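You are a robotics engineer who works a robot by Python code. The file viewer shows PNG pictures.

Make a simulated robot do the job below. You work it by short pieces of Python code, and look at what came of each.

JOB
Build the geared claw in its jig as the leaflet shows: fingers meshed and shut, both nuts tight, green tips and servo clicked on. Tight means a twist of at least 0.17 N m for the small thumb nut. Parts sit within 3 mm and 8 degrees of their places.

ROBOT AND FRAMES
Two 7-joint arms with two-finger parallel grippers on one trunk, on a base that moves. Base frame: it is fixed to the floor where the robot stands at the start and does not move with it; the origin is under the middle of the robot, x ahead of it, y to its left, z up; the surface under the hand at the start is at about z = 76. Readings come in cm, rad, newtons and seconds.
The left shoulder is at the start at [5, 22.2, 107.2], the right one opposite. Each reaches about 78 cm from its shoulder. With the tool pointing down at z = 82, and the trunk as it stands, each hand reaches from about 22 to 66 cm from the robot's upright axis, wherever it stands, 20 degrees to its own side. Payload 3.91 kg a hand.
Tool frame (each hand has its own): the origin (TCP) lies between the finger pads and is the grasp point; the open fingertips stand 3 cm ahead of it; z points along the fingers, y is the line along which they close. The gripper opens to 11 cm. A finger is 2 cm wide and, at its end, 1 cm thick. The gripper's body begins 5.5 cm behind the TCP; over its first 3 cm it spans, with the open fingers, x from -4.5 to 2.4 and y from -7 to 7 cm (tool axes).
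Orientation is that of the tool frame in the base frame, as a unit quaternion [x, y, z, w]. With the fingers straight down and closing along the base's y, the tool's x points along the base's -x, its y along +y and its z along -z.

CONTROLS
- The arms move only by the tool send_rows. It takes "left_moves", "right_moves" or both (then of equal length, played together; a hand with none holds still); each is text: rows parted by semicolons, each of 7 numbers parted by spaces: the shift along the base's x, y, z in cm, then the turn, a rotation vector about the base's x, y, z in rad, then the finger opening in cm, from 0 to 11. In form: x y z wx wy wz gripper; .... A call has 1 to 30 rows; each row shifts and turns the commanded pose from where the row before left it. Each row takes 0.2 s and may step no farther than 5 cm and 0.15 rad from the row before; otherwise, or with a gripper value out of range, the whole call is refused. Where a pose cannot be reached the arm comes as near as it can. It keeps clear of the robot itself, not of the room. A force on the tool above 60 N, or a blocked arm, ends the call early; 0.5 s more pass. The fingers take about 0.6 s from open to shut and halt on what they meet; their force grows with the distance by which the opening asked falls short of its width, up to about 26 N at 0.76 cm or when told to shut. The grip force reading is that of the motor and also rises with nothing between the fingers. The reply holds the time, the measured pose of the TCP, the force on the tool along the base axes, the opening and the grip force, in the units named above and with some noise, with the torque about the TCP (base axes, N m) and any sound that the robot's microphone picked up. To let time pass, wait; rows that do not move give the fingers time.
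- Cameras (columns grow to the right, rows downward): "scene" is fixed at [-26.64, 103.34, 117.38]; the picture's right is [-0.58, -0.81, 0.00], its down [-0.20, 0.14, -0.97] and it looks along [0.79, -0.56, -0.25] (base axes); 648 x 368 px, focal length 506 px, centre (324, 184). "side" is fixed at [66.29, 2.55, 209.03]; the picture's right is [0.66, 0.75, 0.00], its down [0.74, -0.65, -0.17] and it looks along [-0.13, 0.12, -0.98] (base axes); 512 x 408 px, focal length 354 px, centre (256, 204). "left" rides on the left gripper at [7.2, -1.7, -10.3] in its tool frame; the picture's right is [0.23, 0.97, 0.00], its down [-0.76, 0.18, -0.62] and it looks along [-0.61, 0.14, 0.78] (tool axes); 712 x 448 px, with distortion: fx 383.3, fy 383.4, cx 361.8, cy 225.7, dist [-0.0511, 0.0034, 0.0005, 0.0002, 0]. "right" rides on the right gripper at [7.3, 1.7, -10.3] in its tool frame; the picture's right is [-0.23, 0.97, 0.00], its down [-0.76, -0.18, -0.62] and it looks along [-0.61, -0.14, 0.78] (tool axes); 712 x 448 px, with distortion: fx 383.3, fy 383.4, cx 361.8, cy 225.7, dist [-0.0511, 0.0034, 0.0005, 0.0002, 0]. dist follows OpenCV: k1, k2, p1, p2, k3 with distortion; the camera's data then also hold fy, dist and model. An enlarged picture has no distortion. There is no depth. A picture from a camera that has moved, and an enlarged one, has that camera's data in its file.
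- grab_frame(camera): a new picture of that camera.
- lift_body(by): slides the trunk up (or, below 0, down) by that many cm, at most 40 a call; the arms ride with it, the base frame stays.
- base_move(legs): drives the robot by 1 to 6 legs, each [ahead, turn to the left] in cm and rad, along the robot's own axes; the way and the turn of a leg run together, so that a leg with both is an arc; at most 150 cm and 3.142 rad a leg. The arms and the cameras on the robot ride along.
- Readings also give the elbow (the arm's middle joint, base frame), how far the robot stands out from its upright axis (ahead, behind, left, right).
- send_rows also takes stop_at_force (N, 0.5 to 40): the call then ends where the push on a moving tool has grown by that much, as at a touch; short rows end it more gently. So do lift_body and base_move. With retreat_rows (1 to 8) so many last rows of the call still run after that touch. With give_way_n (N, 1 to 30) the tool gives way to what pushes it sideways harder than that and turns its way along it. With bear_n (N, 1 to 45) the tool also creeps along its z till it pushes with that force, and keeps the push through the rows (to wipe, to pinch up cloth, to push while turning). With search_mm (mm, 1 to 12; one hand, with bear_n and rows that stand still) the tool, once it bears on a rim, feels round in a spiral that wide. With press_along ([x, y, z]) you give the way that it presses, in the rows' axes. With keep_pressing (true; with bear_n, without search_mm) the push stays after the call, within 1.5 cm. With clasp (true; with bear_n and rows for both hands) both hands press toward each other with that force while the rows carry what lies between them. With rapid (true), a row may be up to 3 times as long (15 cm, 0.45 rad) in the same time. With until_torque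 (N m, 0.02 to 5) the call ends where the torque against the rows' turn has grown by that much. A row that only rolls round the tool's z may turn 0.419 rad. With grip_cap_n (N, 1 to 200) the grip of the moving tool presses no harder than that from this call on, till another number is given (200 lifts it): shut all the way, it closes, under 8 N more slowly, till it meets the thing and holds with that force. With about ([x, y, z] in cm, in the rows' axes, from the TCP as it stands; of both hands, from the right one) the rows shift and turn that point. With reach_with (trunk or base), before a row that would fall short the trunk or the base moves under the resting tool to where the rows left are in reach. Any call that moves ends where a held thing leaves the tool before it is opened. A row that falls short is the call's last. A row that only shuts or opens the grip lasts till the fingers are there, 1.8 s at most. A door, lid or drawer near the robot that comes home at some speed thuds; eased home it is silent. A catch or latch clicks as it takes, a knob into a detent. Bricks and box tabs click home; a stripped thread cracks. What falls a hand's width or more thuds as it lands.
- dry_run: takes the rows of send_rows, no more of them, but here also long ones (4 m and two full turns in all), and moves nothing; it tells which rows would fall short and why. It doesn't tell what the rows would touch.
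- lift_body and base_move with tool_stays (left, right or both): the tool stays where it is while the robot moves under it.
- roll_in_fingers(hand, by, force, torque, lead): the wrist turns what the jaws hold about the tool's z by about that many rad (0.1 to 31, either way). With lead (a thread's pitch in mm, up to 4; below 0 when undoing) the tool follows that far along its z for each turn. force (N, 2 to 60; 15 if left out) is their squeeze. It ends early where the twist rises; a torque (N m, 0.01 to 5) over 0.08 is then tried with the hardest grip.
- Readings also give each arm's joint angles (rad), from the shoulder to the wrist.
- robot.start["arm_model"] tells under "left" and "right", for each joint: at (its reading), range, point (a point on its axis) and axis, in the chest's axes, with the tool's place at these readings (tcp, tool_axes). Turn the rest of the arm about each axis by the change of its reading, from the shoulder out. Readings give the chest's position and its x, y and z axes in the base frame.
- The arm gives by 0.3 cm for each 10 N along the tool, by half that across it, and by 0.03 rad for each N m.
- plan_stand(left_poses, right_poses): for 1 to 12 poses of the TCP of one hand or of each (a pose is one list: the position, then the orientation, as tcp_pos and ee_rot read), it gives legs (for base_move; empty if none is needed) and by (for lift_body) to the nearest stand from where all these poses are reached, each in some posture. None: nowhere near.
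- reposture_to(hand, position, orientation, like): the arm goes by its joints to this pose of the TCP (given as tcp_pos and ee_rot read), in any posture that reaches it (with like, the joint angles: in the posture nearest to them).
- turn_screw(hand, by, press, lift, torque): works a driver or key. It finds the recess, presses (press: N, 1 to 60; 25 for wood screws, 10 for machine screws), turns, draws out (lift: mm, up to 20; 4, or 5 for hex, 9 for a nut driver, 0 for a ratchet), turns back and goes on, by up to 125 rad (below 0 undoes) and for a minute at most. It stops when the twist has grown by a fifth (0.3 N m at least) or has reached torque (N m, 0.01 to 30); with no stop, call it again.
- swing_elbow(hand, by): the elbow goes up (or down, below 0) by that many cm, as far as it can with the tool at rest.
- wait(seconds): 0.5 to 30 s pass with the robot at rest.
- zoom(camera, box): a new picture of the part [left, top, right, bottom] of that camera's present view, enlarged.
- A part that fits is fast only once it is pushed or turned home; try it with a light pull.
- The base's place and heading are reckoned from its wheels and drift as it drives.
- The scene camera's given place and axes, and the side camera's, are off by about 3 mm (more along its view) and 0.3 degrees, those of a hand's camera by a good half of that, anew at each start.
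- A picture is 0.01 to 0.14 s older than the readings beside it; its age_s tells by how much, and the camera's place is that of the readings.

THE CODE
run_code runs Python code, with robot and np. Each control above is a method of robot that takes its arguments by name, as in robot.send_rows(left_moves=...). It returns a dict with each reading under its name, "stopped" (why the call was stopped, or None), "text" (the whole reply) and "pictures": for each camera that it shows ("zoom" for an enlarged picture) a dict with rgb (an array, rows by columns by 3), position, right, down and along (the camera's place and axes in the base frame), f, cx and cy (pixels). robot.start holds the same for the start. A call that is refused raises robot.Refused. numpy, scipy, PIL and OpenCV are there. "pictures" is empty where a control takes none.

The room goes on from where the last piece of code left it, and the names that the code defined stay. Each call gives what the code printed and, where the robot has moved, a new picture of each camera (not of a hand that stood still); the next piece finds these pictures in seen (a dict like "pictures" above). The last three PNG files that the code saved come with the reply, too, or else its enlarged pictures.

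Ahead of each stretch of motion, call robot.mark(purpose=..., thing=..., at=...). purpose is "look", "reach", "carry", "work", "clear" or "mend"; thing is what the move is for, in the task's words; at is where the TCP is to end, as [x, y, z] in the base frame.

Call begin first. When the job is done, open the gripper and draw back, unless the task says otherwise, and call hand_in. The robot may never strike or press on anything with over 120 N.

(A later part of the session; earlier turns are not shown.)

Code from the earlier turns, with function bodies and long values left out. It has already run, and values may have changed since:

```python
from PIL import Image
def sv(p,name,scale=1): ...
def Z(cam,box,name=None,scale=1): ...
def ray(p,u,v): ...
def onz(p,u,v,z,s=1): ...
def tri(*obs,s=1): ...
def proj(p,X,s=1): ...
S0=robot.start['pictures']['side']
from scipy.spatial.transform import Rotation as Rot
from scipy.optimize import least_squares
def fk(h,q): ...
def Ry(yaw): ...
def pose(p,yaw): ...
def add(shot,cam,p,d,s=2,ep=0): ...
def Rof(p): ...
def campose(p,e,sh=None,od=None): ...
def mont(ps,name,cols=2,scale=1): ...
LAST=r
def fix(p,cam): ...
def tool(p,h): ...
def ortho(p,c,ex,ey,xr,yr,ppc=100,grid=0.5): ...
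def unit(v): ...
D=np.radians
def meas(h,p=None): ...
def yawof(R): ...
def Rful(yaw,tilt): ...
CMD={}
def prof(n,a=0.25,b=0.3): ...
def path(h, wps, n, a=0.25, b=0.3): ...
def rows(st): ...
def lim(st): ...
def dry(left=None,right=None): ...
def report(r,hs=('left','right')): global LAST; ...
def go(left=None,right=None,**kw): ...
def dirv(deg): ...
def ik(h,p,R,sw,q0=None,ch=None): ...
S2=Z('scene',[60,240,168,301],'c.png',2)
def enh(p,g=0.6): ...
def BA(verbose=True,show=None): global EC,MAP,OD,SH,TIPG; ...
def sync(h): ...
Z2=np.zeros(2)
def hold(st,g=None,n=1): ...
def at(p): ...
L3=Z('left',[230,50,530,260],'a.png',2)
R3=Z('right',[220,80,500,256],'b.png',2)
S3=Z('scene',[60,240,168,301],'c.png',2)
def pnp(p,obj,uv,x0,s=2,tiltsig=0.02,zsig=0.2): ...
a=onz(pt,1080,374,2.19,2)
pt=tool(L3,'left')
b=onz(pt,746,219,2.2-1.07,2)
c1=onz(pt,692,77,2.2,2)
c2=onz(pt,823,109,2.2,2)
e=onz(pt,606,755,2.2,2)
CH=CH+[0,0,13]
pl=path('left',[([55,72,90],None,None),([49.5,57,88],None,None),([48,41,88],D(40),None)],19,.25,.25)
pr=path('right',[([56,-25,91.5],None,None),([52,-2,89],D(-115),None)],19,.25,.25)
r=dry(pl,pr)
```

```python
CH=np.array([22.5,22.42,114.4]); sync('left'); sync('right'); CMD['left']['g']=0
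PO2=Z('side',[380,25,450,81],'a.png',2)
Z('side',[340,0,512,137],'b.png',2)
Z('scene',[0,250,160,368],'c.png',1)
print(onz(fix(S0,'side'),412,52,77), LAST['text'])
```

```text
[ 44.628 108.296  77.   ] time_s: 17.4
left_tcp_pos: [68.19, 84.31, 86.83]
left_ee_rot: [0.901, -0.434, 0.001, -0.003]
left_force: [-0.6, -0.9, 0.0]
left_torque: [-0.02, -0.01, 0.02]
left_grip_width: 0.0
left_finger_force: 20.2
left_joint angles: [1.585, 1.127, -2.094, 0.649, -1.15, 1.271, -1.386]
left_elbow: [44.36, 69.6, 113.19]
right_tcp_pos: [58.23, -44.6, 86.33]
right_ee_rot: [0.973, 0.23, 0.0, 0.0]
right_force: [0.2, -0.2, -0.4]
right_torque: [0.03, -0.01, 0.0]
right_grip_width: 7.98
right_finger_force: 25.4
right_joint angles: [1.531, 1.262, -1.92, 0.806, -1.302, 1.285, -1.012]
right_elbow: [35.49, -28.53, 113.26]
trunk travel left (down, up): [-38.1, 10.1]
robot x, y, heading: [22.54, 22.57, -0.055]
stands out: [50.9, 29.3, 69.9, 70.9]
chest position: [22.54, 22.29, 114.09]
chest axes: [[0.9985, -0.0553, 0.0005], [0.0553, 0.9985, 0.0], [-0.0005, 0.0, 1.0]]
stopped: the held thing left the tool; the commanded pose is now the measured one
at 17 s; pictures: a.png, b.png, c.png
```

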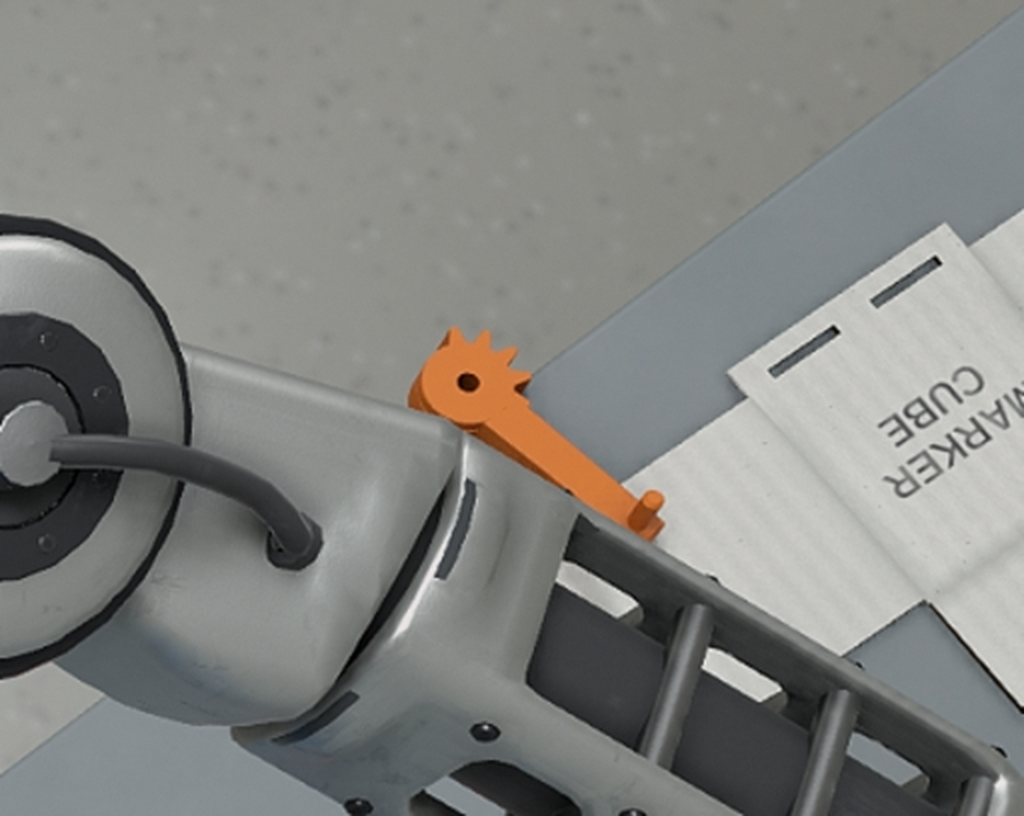

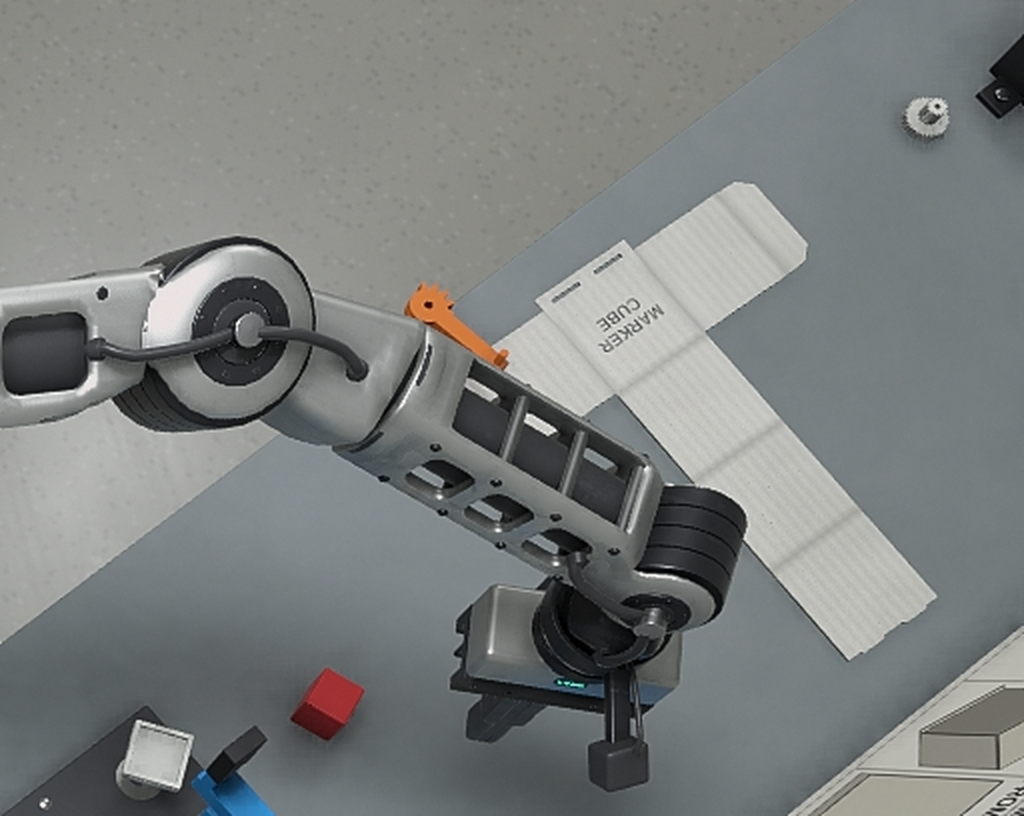

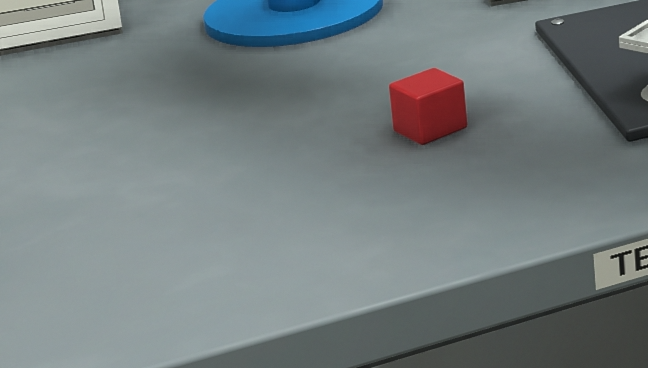

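```python
PO3=Z('side',[385,30,441,75],'a.png',2)
p=fix(PO2,'side')
for z in (77,77.2,80,85):
    a=onz(p,468,382,z,2); b=onz(p,653,499,z+1.07,2); print(z,a,b,np.hypot(*(b-a)[:2]),np.degrees(np.arctan2((b-a)[1],(b-a)[0])))
print('edge',onz(p,530,376,76,2),onz(p,1024,10,76,2),onz(p,0,775,76,2))
print('card',onz(p,620,483,76.2,2),onz(p,748,398,76.2,2),onz(p,728,371,76.2,2),onz(p,925,603,76.2,2))
print(proj(fix(PO3,'side'),onz(p,468,382,77,2),2))
a=np.asarray(S0['rgb'])[20:120,400:512]; b=np.asarray(robot.grab_frame(camera='side')['pictures']['side']['rgb'])[20:120,400:512]
mont([a,b],'b.png',2,6)
R4=Z('right',[220,80,500,256],'c.png',2)
```

```text
77 [ 44.376 108.532  77.   ] [ 50.49  108.949  78.07 ] 6.128185180041644 3.8986819719690393
77.2 [ 44.411 108.372  77.2  ] [ 50.516 108.787  78.27 ] 6.119044908111069 3.886297112719391
80 [ 44.891 106.126  80.   ] [ 50.87  106.514  81.07 ] 5.991111807941721 3.7089417777832554
85 [ 45.749 102.116  85.   ] [ 51.501 102.455  86.07 ] 5.762811451946863 3.3726569607851506
edge [ 45.246 110.793  76.   ] [ 46.623 129.89   76.   ] [43.946 90.745 76.   ]
card [ 49.29  110.128  76.2  ] [ 49.868 114.772  76.2  ] [ 48.907 114.962  76.2  ] [ 57.57  113.879  76.2  ]
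[[493.33 384.86]]
at 17 s; pictures: a.png, b.png, c.png
```

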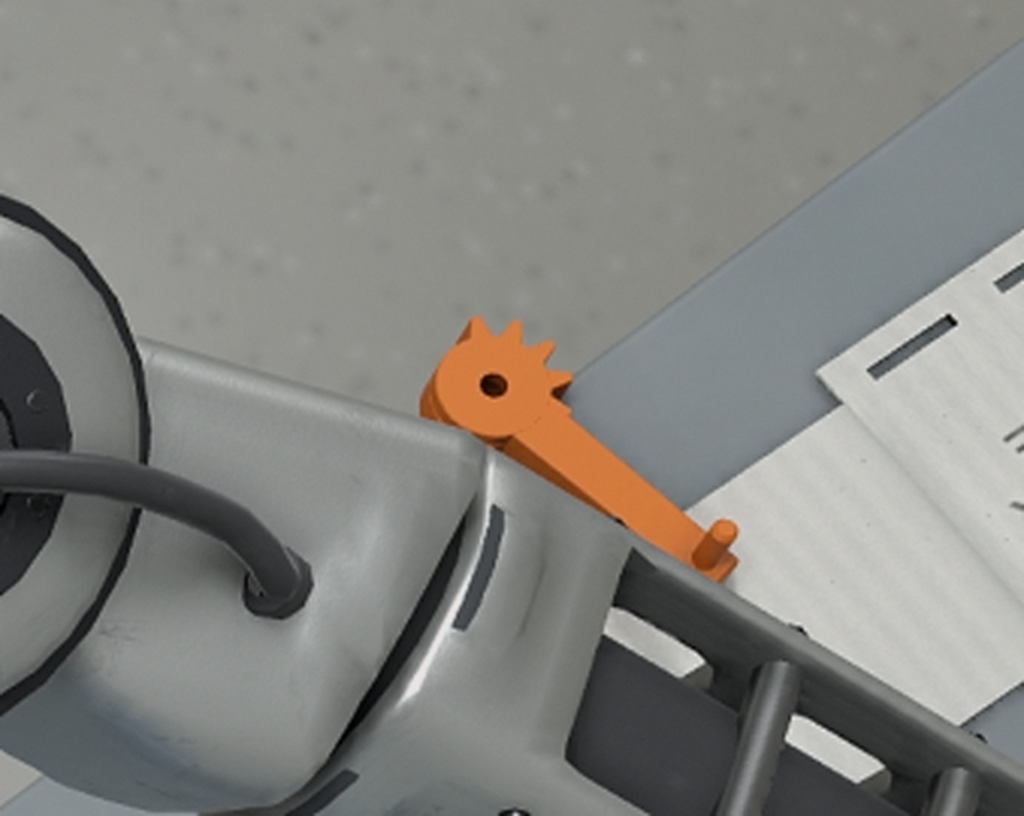

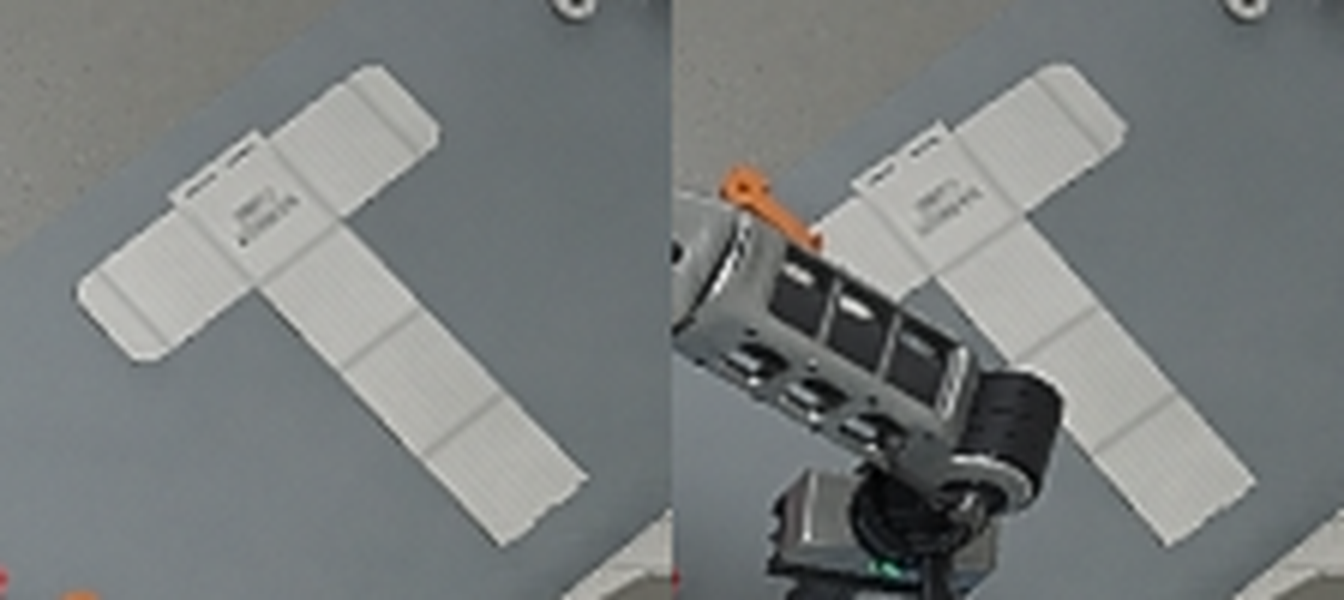

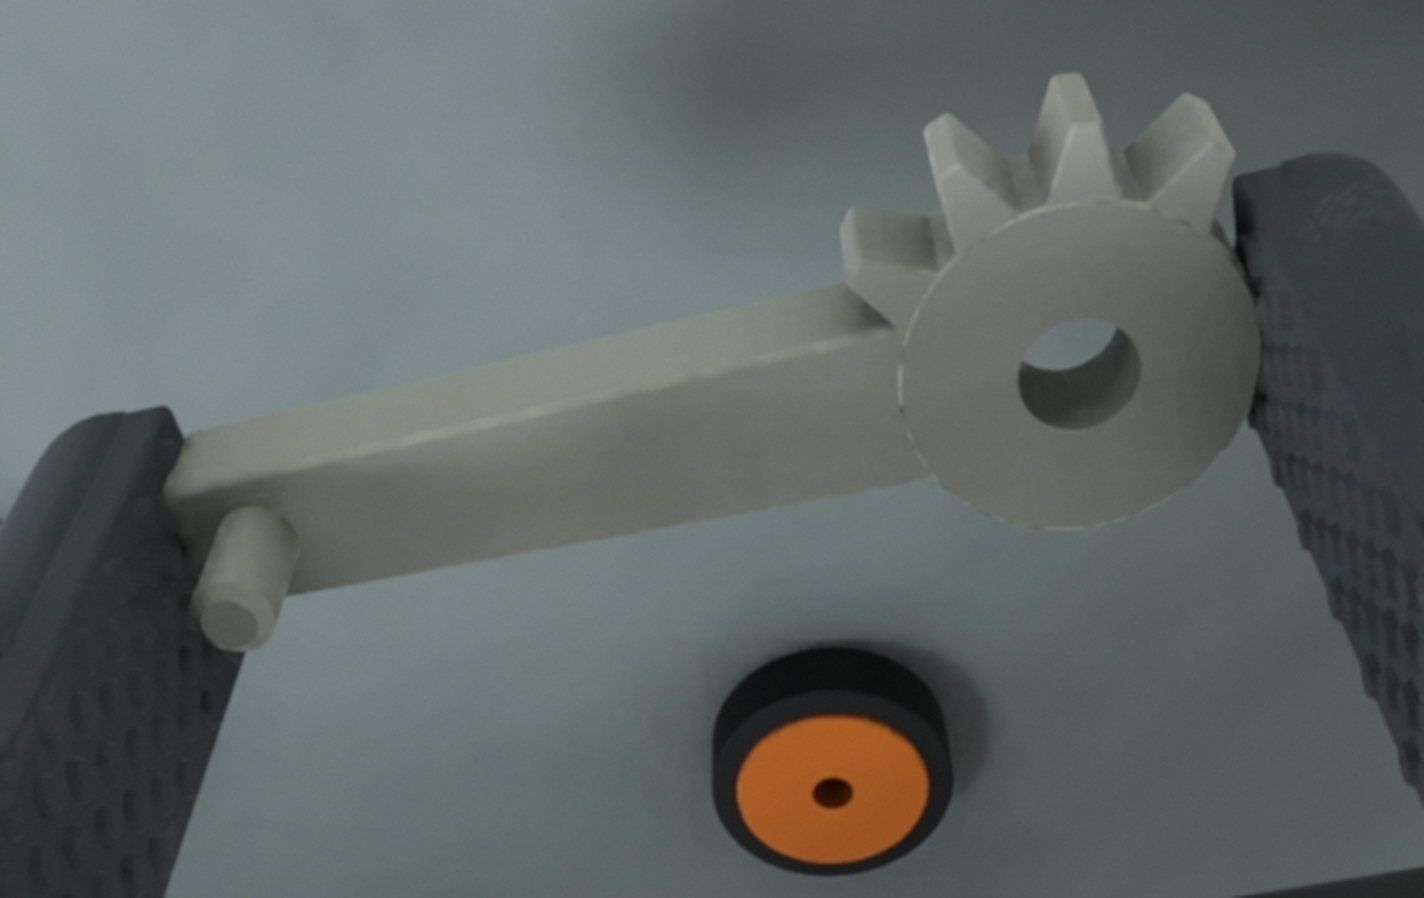

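```python
pl=path('left',[([56.4,90.4,86.7],D(274-3.15),10.4,Z2)],22,.15,.2)
pr=path('right',[([54,-35,91],None,None),([48.15,-21,92],D(-120),None,Z2)],22,.25,.3)
r=dry(pl,pr)
if 'every row' in r['text']:
    robot.mark(purpose='mend',thing='orange finger',at=[56.4,90.4,86.7])
    r=go(pl,pr)
```

```text
limits [(np.float64(0.68), np.float64(0.129)), (np.float64(1.54), np.float64(0.033))]
every row is in reach
t 22.1 stopped: None | left joints allow a turn about the tool's z of: [4.014, -1.92] / right joints allow a turn about the tool's z of: [3.665, -2.269] | chest [22.6, 22.3, 113.95]
  left cmd [56.4 90.4 86.7] 270.85 cam [56.376 90.469 86.673] -89.35 [ 0.001 -0.   ] read [56.56, 90.39, 86.68] 
     F [0.5, -1.0, 1.0] T [0.02, 0.0, 0.01] grip 10.38 0.1 elbow [34.41, 73.28, 114.03] q [1.691, 1.494, -2.077, 0.894, -1.312, 1.278, 0.998]
  right cmd [ 48.15 -21.    92.  ] -120.00 cam [ 48.119 -20.961  91.727] -120.35 [0.003 0.002] read [48.23, -20.96, 91.63] 
     F [0.5, 0.7, -0.2] T [0.0, 0.03, 0.02] grip 7.98 26.1 elbow [20.48, -29.34, 112.56] q [1.74, 1.778, -1.841, 2.194, -1.66, 1.504, -0.674]
at 22 s; pictures: scene, right, left, side
```

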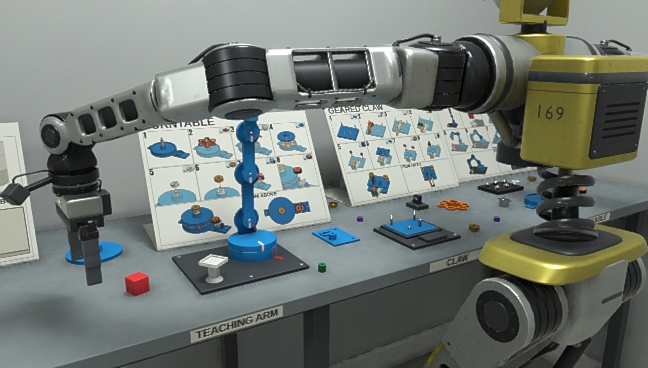

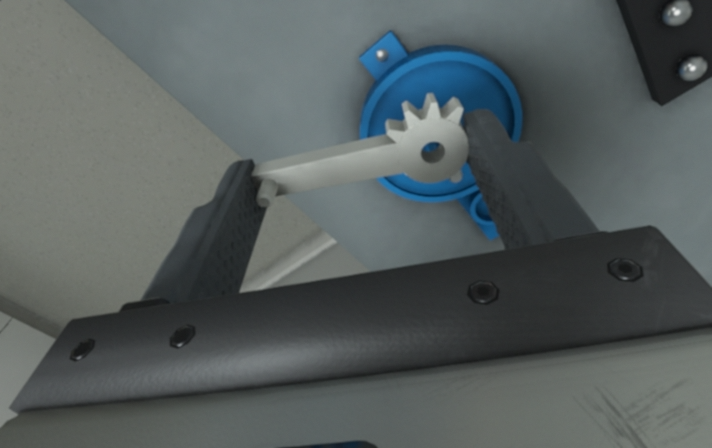

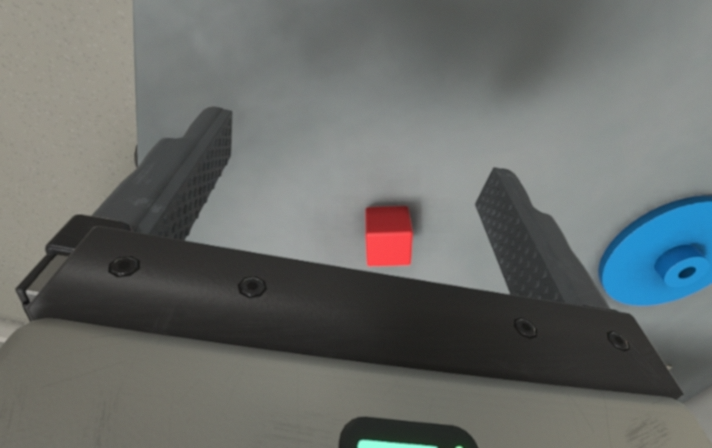

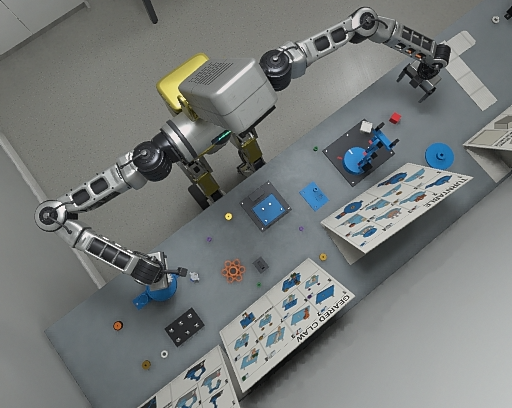

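```python
robot.mark(purpose='mend',thing='orange finger',at=[47.1,108.7,86.7])
r=robot.base_move(legs=[[-22,0],[0,0.80],[22.4,0],[0,-0.75]])
CMD['left']['yaw']+=0.055;CMD['right']['yaw']+=0.055; sync('left');sync('right'); report(r); print(r['robot x, y, heading'])
```

```text
t 29.2 stopped: None |  | chest [16.88, 38.2, 113.91]
  left cmd [ 48.358 107.581  86.617] 272.60 cam [ 48.358 107.581  86.617] -87.40 [0.001 0.001] read [48.49, 107.4, 86.77] 
     F [-1.1, 0.5, -0.6] T [-0.04, 0.01, -0.02] grip 10.38 0.0 elbow [26.86, 89.83, 113.32] q [1.688, 1.497, -2.072, 0.901, -1.318, 1.279, 1.0]
  right cmd [44.035 -4.243 91.878] -118.27 cam [44.035 -4.243 91.878] -118.27 [-0.001 -0.   ] read [43.99, -4.04, 91.61] 
     F [0.8, -0.9, -0.2] T [-0.01, -0.02, -0.01] grip 7.98 26.4 elbow [16.66, -13.46, 112.67] q [1.735, 1.775, -1.836, 2.194, -1.658, 1.506, -0.672]
[17.03, 38.62, -0.02]
at 29 s; pictures: scene, right, left, side
```

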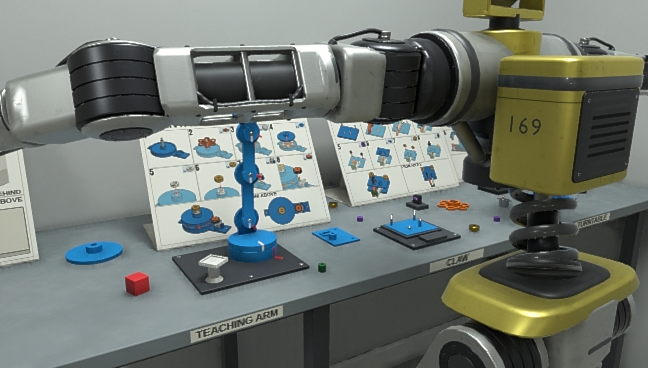

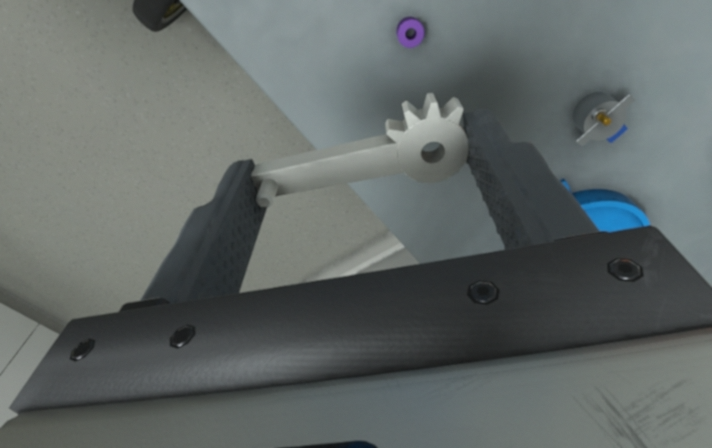

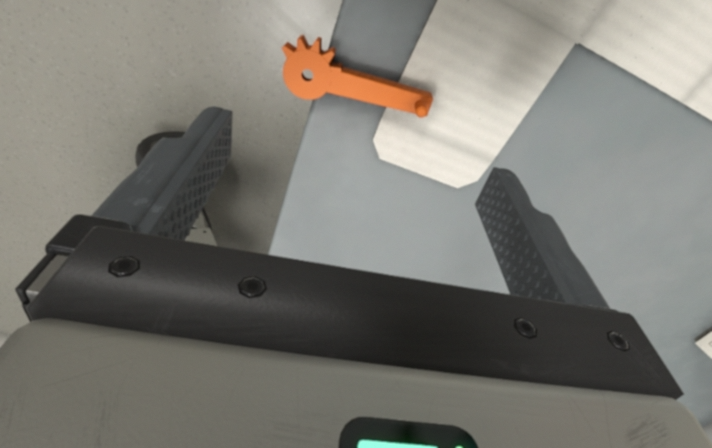

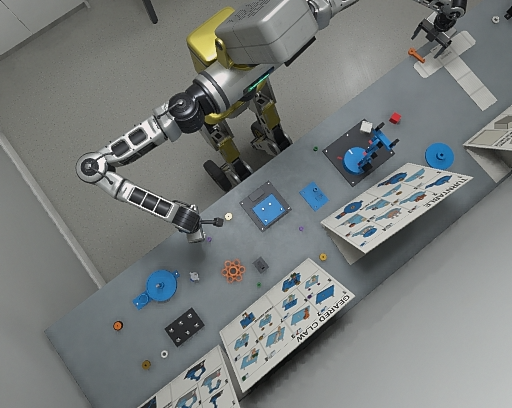

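```python
CH=np.array([16.95,38.4,114.0]); CA=Rot.from_rotvec([0,0,-0.02]).as_matrix()
L5=Z('left',[270,22,450,135],'a.png',2)
P5=Z('side',[390,30,460,86],'b.png',2)
R5=Z('right',[370,0,488,74],'c.png',2)
```

```text
at 29 s; pictures: a.png, b.png, c.png
```

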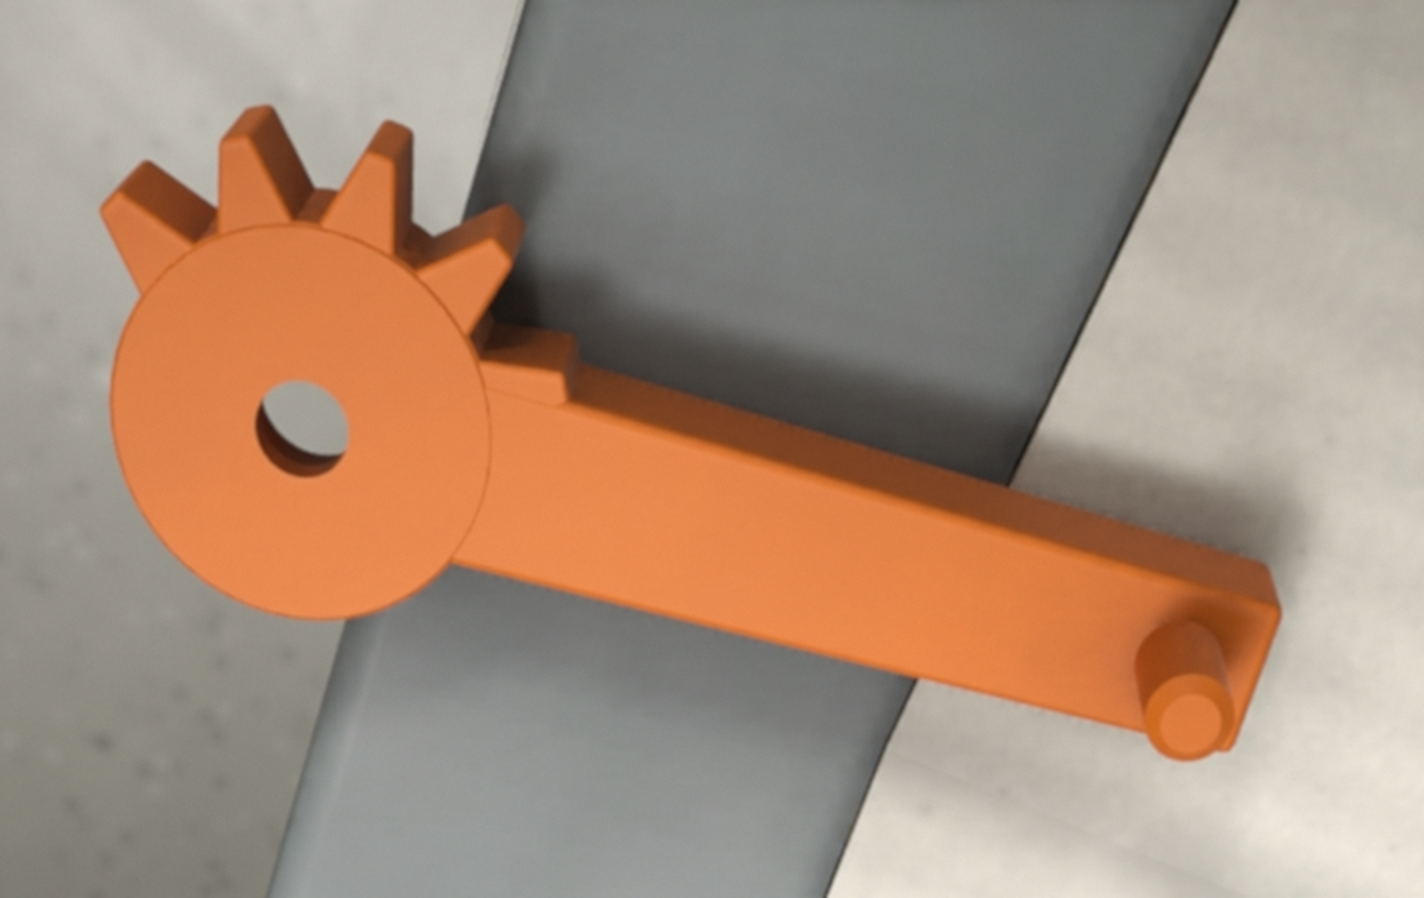

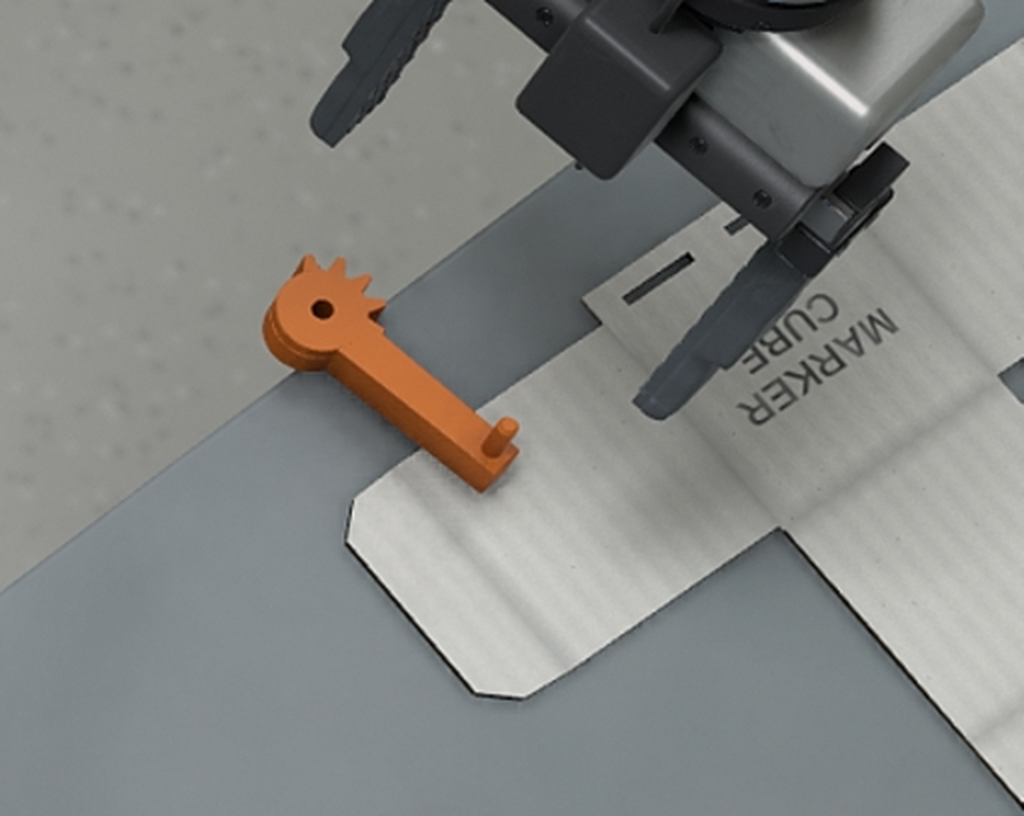

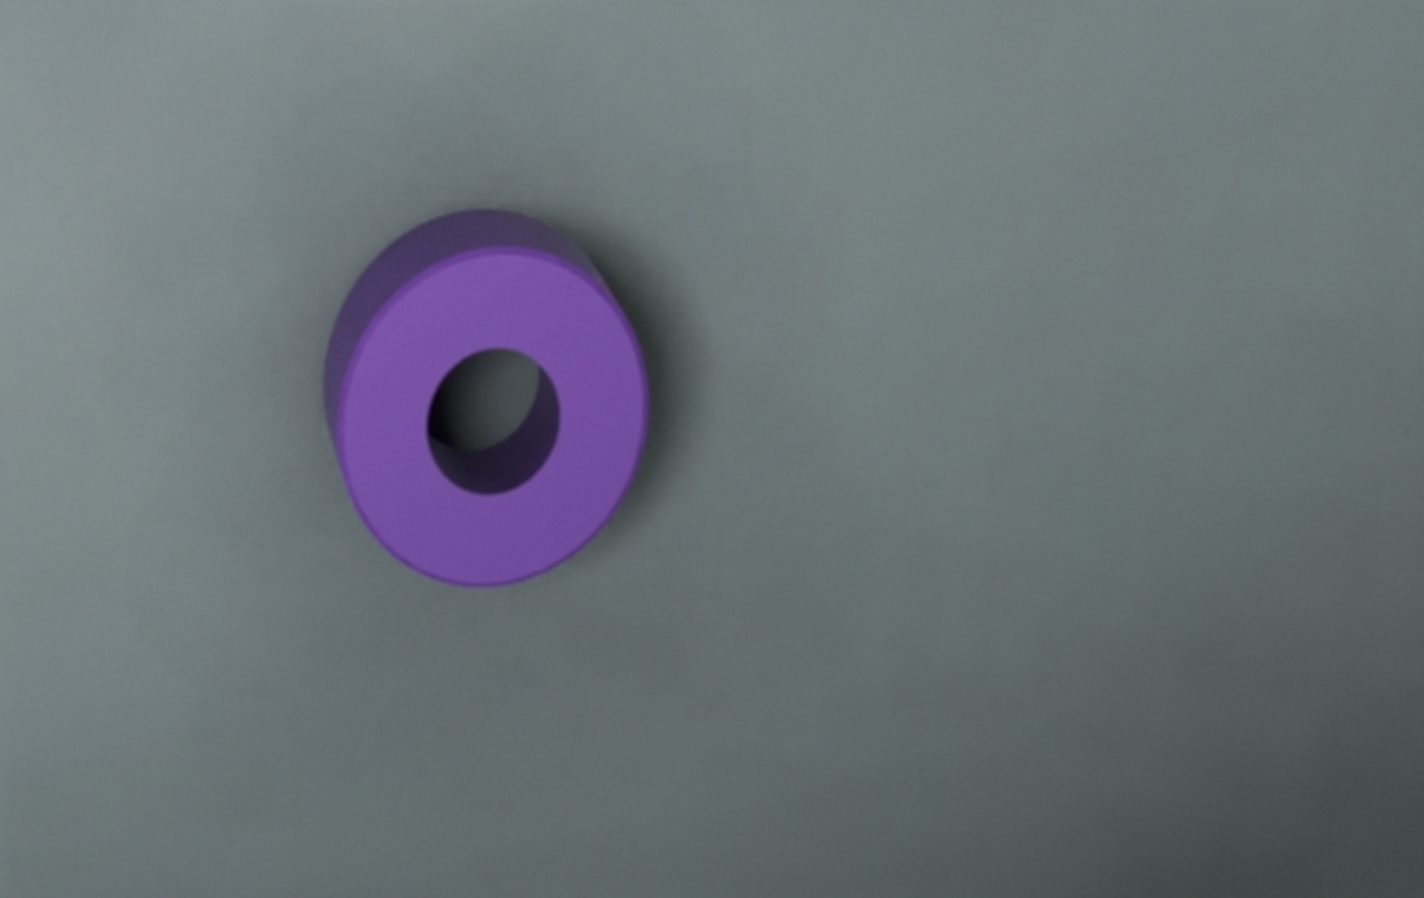

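```python
pp=onz(fix(R5,'right'),494,421,MAP['pur2'][2],2); print('pur2 now',pp,pp-MAP['pur2'])
pL=fix(L5,'left'); pS=fix(P5,'side')
T=lambda a:[1.84*np.cos(D(a)),1.84*np.sin(D(a)),0]
obj=np.array([[0,0,0],[6.25,0,1.07],[6.83,0.51,0],T(142.6),T(112.6),T(82.6),T(52.6),[6.83,0.51,-1.0],[6.83,-0.51,-1.0]])
uvL={0:(302,428),1:(1191,724),2:(1280,610),3:(107,204),4:(232,141),5:(379,153),6:(504,246),7:(1269,567)}
uvS={0:(322,309),1:(507,426),2:(520,451),4:(308,256),5:(341,259),6:(369,275),8:(483,492)}
uvS={0:(322,309),1:(507,426),2:(520,451),3:(308,256),4:(341,259),5:(369,275),6:(385,301),8:(483,492)}
def f(x):
    R=Rot.from_euler('ZYX',x[3:6]).as_matrix(); X=obj@R.T+x[:3]
    a=(proj(pL,X[list(uvL)],2)-np.array(list(uvL.values()))).ravel()/2
    Q=Rot.from_rotvec([0,0,x[8]]).as_matrix()
    b=(proj(pS,(X[list(uvS)]-x[:3])@Q.T+x[:3]-[x[6],x[7],0],2)-np.array(list(uvS.values()))).ravel()/1
    return np.r_[a,b,(x[2]-76.95)/0.3,x[8]/0.01]
s=least_squares(f,[44.4,108.5,77,0.07,0,0,0,0,0]); print(s.x[:3],np.degrees(s.x[3:6]),s.x[6:],s.fun.round(1))
print(np.sqrt(np.diag(np.linalg.inv(s.jac.T@s.jac))))
OX=s.x
```

```text
pur2 now [47.75  -4.644 77.085] [-0.161 -0.719  0.   ]
[ 45.156 108.075  76.715] [ 2.148 -3.489  0.172] [ 0.828 -0.617  0.001] [-0.2  0.9 -1.3 -2.   1.2  1.7 -0.3 -1.9  0.3 -1.8  0.5  1.7 -0.5  2.6  0.4 -1.2 -1.5  1.7  1.4 -1.1  0.5 -1.3 -0.9 -1.9  0.3 -1.4  1.   0.3  0.6
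  1.6 -1.5  2.2 -0.8  0.1]
[0.005 0.011 0.035 0.002 0.005 0.008 0.013 0.038 0.006]
at 29 s; pictures: none, as the robot has not moved
```

```python
Ro=Rot.from_euler('ZYX',[OX[3],OX[4],0]).as_matrix(); hole=onz(pL,302,428,76.80,2)
a=hole+Ro@[2.76,0,2.17]; yw=OX[3]+D(270); tl=Rot.from_matrix(Ro@Rot.from_rotvec([0,0,-OX[3]]).as_matrix()).as_rotvec()[:2]; print(a,tl)
pl=hold(path('left',[(a+[0.1,-0.05,2.5],yw,9.3,tl),(a,None,None)],9,.25,.5),None,1)
r=dry(pl)
if 'every row' in r['text']:
    robot.mark(purpose='mend',thing='orange finger',at=at(a))
    r=go(pl,grip_cap_n=12)
    L6=Z('left',[210,85,500,245],'a.png',2)
```

```text
[ 47.782 108.214  79.134] [ 0.002 -0.061]
limits [(np.float64(1.15), np.float64(0.014))]
every row is in reach
t 31.5 stopped: None | left joints allow a turn about the tool's z of: [3.84, -2.094] | chest [16.88, 38.19, 113.91]
  left cmd [ 47.782 108.214  79.134] 272.15 cam [ 47.734 108.225  79.116] -87.72 [0.058 0.008] read [48.01, 107.95, 79.21] 
     F [0.1, -0.7, -0.1] T [0.02, -0.06, -0.03] grip 9.34 0.0 elbow [29.51, 89.02, 111.42] q [1.381, 1.398, -2.135, 0.771, -0.96, 1.004, 0.836]
at 32 s; pictures: scene, left, side, a.png
```

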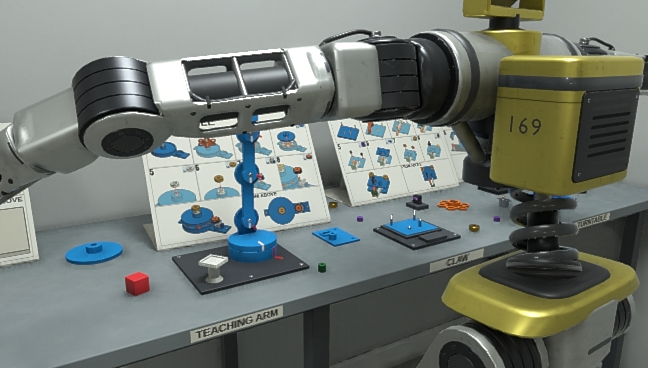

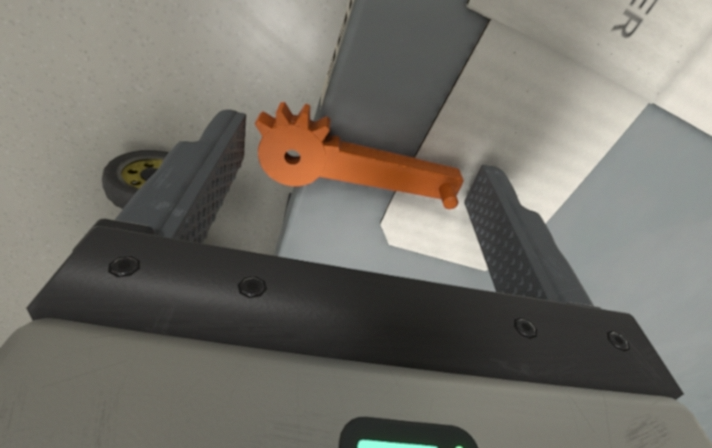

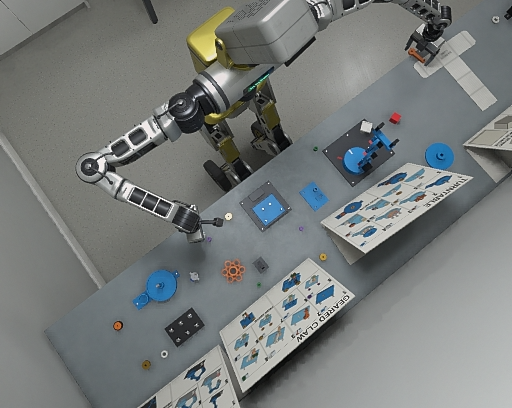

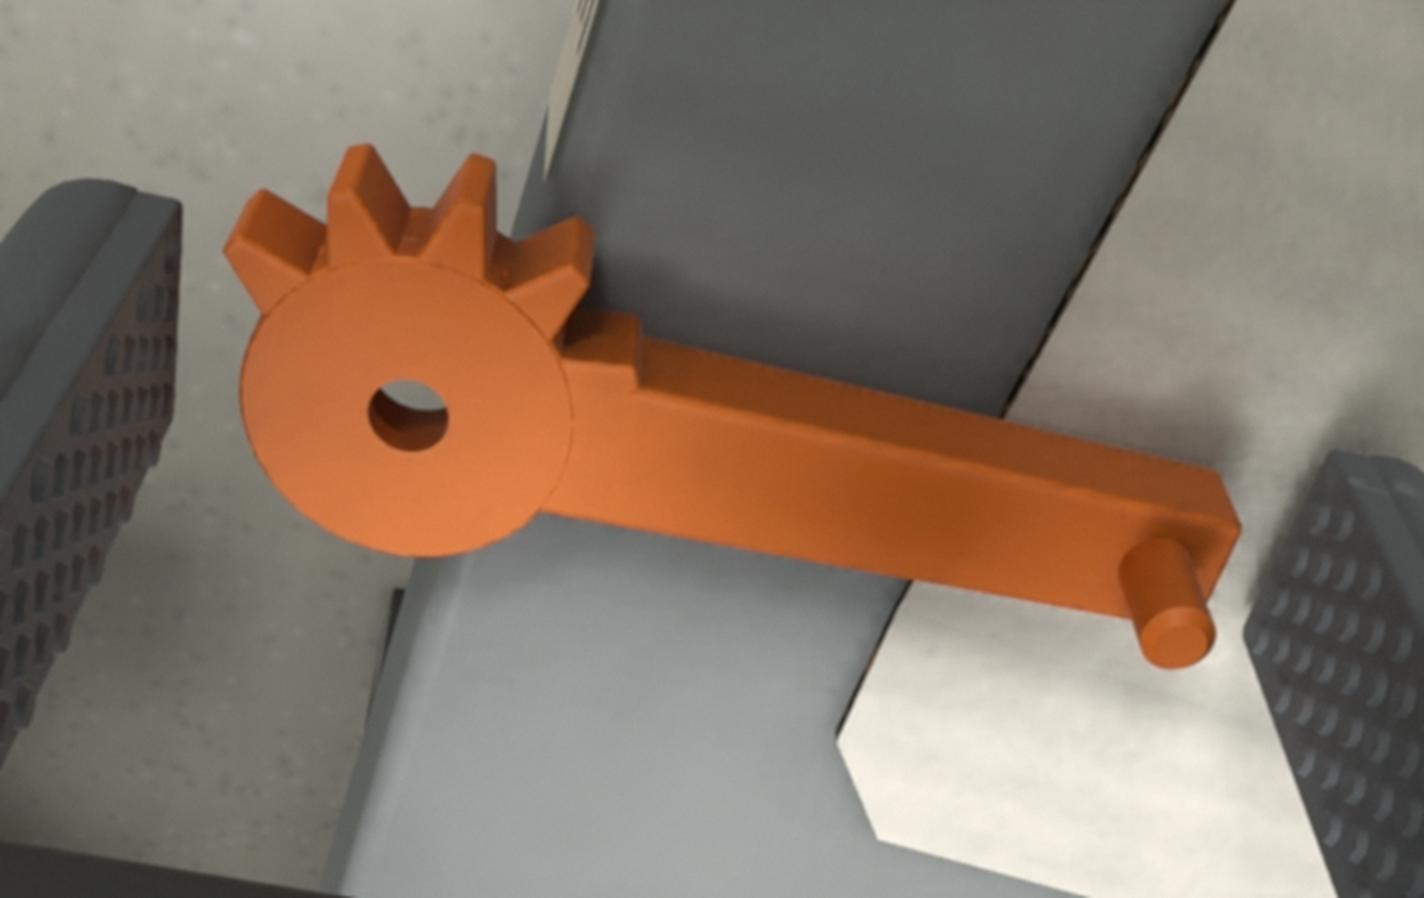

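```python
def pnp(p,obj,uv,x0,R0_,s=2,tiltsig=0.05,zsig=0.5):
    obj=np.array(obj,float); uv=np.array(uv,float)
    def f(x): return np.r_[(proj(p,obj@(Rot.from_rotvec(x[3:]).as_matrix()@R0_).T+x[:3],s)-uv).ravel()/2,x[3:5]/tiltsig,(x[2]-x0[2])/zsig]
    r=least_squares(f,np.r_[x0,0,0,0]); print('pos',r.x[:3],'rot deg',np.degrees(r.x[3:]),'res',r.fun.round(1)); return r.x
pt=tool(L6,'left'); RLO=np.array([[0,1,0],[1,0,0],[0,0,-1.]])
obj[1,0]=6.235; obj[[2,7,8],0]=6.81
x=pnp(pt,obj[:8],[(408,415),(1176,645),(1241,526),(230,243),(341,196),(466,207),(581,272),(1216,471)],[0,-2.76,2.17],RLO)
for uv in [(224,249),(262,314),(241,390)]: print(onz(pt,*uv,x[2],2))
Image.fromarray(ortho(pt,[0,0,x[2]],[0,1,0],[-1,0,0],(-5.5,5.5),(-2.5,2),110)).save('a.png')
```

```text
pos [-0.068 -2.809  2.33 ] rot deg [-0.435 -0.087 -0.177] res [ 0.3  0.2 -0.4 -1.8 -0.1  2.1 -0.2  0.7 -1.2 -1.5  1.8 -0.9 -0.7  2.2  0.6 -0.9 -0.2 -0.   0.3]
[ 1.005 -4.31   2.33 ]
[ 0.542 -3.998  2.33 ]
[-0.145 -4.113  2.33 ]
at 32 s; pictures: a.png
```

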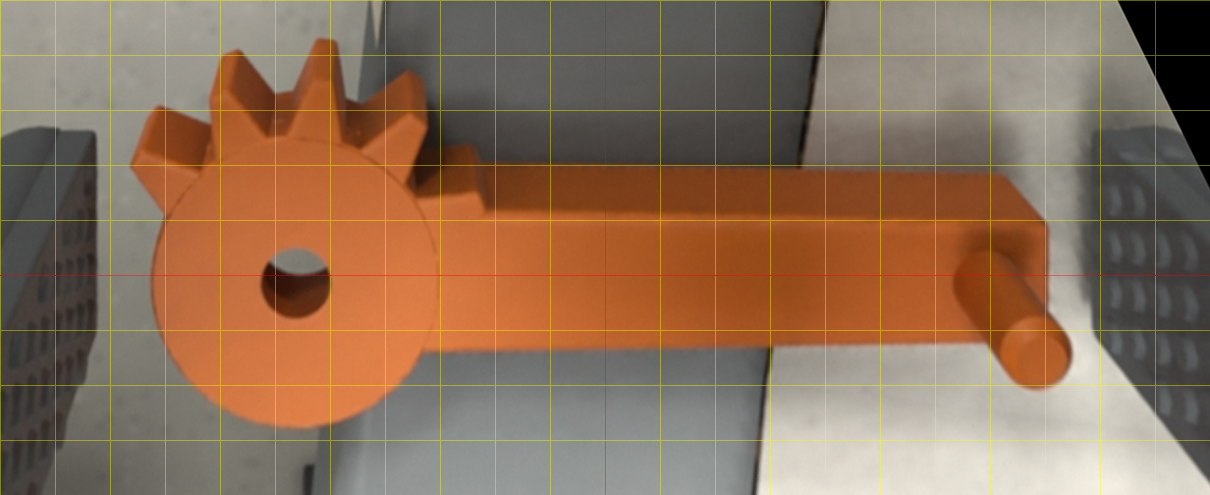

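```python
Rt=Rful(CMD['left']['yaw'],CMD['left']['tilt'])
a=CMD['left']['p']+Rt@[-0.45,-0.04,0.15]
pl=hold(hold(path('left',[(a,None,8.7)],2),8.7,1),0)
robot.mark(purpose='mend',thing='orange finger',at=at(a))
r=go(pl,grip_cap_n=12)
L7=Z('left',[210,85,500,245],'a.png',2)
```

```text
t 33.0 stopped: None | left joints allow a turn about the tool's z of: [3.84, -2.094] | chest [16.88, 38.19, 113.91]
  left cmd [ 47.768 107.763  78.982] 272.15 cam [ 47.75  107.733  78.946] -87.71 [0.06  0.006] read [47.95, 107.63, 78.95] 
     F [-0.8, -0.2, -1.4] T [0.0, -0.02, -0.01] grip 8.06 10.7 elbow [28.93, 89.21, 111.38] q [1.386, 1.412, -2.136, 0.805, -0.976, 0.988, 0.855]
at 33 s; pictures: scene, left, side, a.png
```

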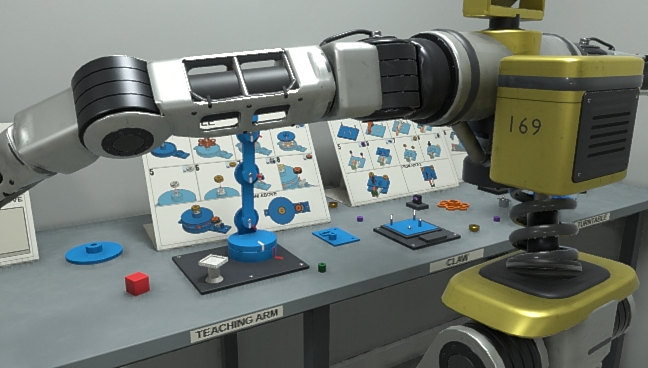

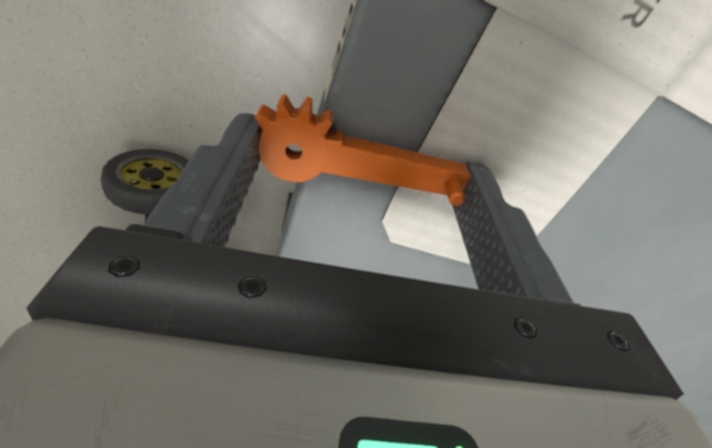

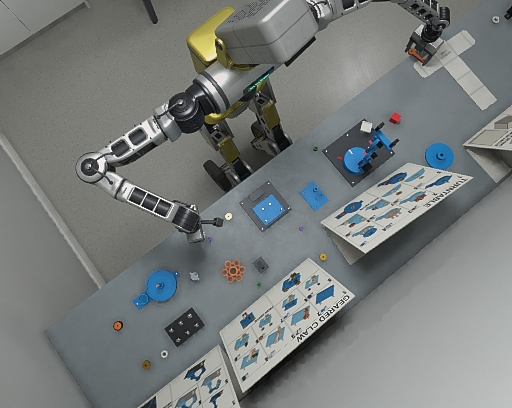

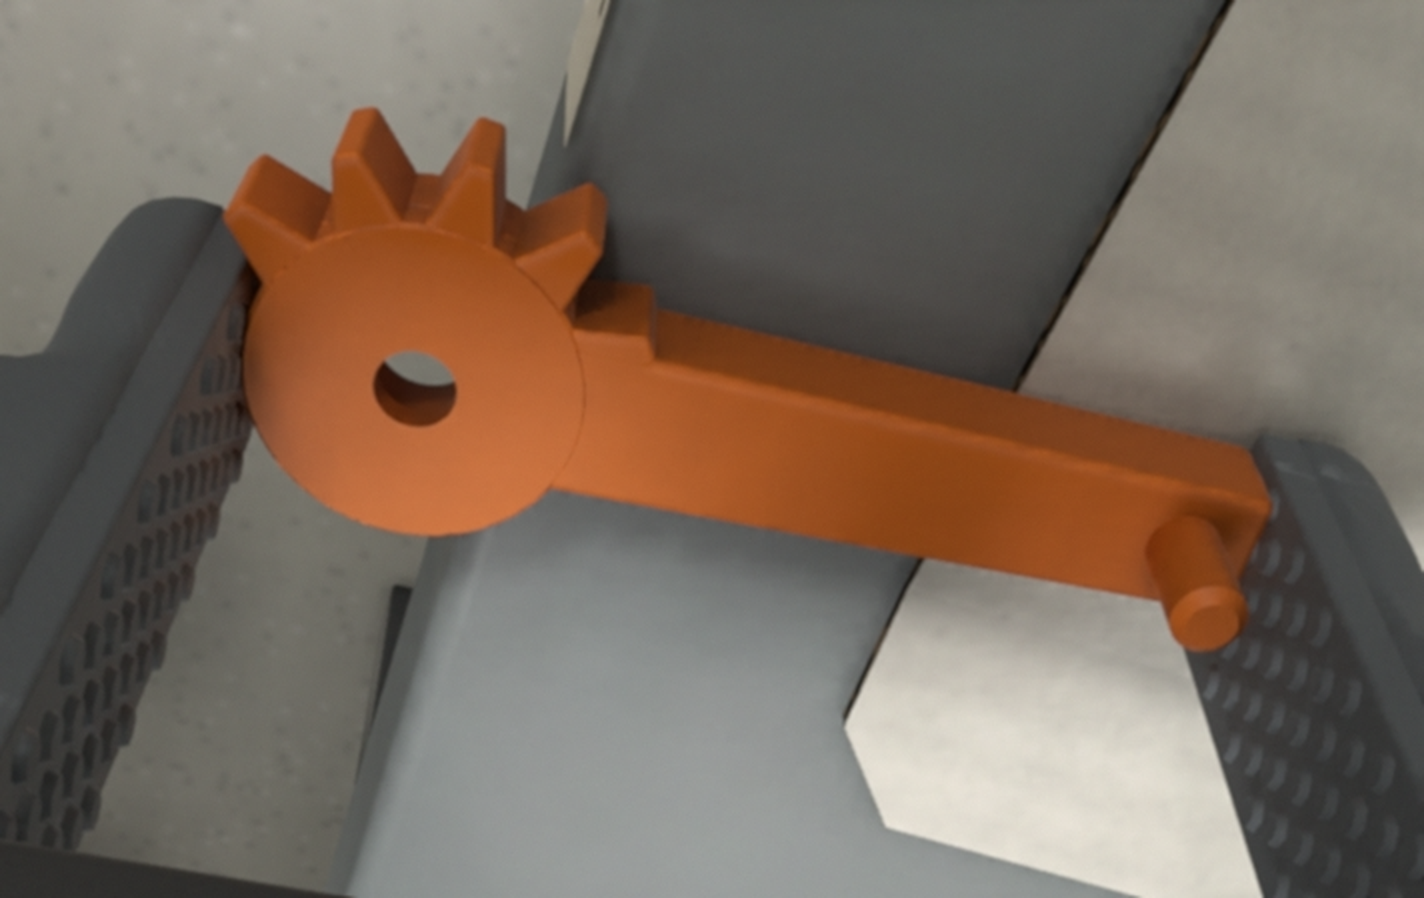

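```python
pt=tool(L7,'left')
XO=pnp(pt,obj[:8],[(415,388),(1207,627),(1270,503),(231,209),(344,161),(475,172),(593,238),(1247,448)],[0.4,-2.76,2.17],RLO)
MAP1={k:v.copy() for k,v in MAP.items()}
def setdrift(d):
    global MAP,OD2,JA; OD2=np.array(d,float); Q=Rot.from_rotvec([0,0,d[2]]).as_matrix(); c=np.array([53,20,0.])
    MAP={k:Q@(v-c)+c+[d[0],d[1],0] for k,v in MAP1.items()}; JA=-3.7+np.degrees(d[2])
def fix(p,cam):
    o,R=campose(p,EC[cam],None,OD if cam in('scene','side') else None)
    if cam in('scene','side'):
        Q=Rot.from_rotvec([0,0,OD2[2]]).as_matrix(); c=np.array([53,20,0.]); o=Q@(o-c)+c+[OD2[0],OD2[1],0]; R=Q@R
    q=dict(p); q.update(position=o,right=R[:,0],down=R[:,1],along=R[:,2]); return q
setdrift([0.05,-0.73,-0.0086])
yw=D(JA+7.4+90); a=MAP['pinS']-Ry(yw)@XO[:3]; a[2]=83; print(a)
pl=path('left',[([48.8,106.8,81.5],None,None),([51,95,87],None,None,Z2),([48.5,72,88],None,None),([46.8,57,88],D(130),None),([48.5,36,86.5],yw,None),(a,None,None)],30,.15,.25)
r=dry(pl)
if 'every row' in r['text'] and lim(pl)[1]<0.15 and lim(pl)[0]<5:
    robot.mark(purpose='carry',thing='orange finger',at=at(a))
    r=go(pl)
```

```text
pos [ 0.321 -2.769  2.077] rot deg [-0.628  0.337 -0.281] res [ 0.1  0.2 -1.  -2.4  1.1  2.6 -0.3  0.8 -0.6 -2.   1.5 -1.1 -0.8  3.   0.1 -1.2 -0.2  0.1 -0.2]
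[50.508 21.255 83.   ]
limits [(np.float64(3.91), np.float64(0.162))]
every row is in reach
at 33 s; pictures: scene, side
```

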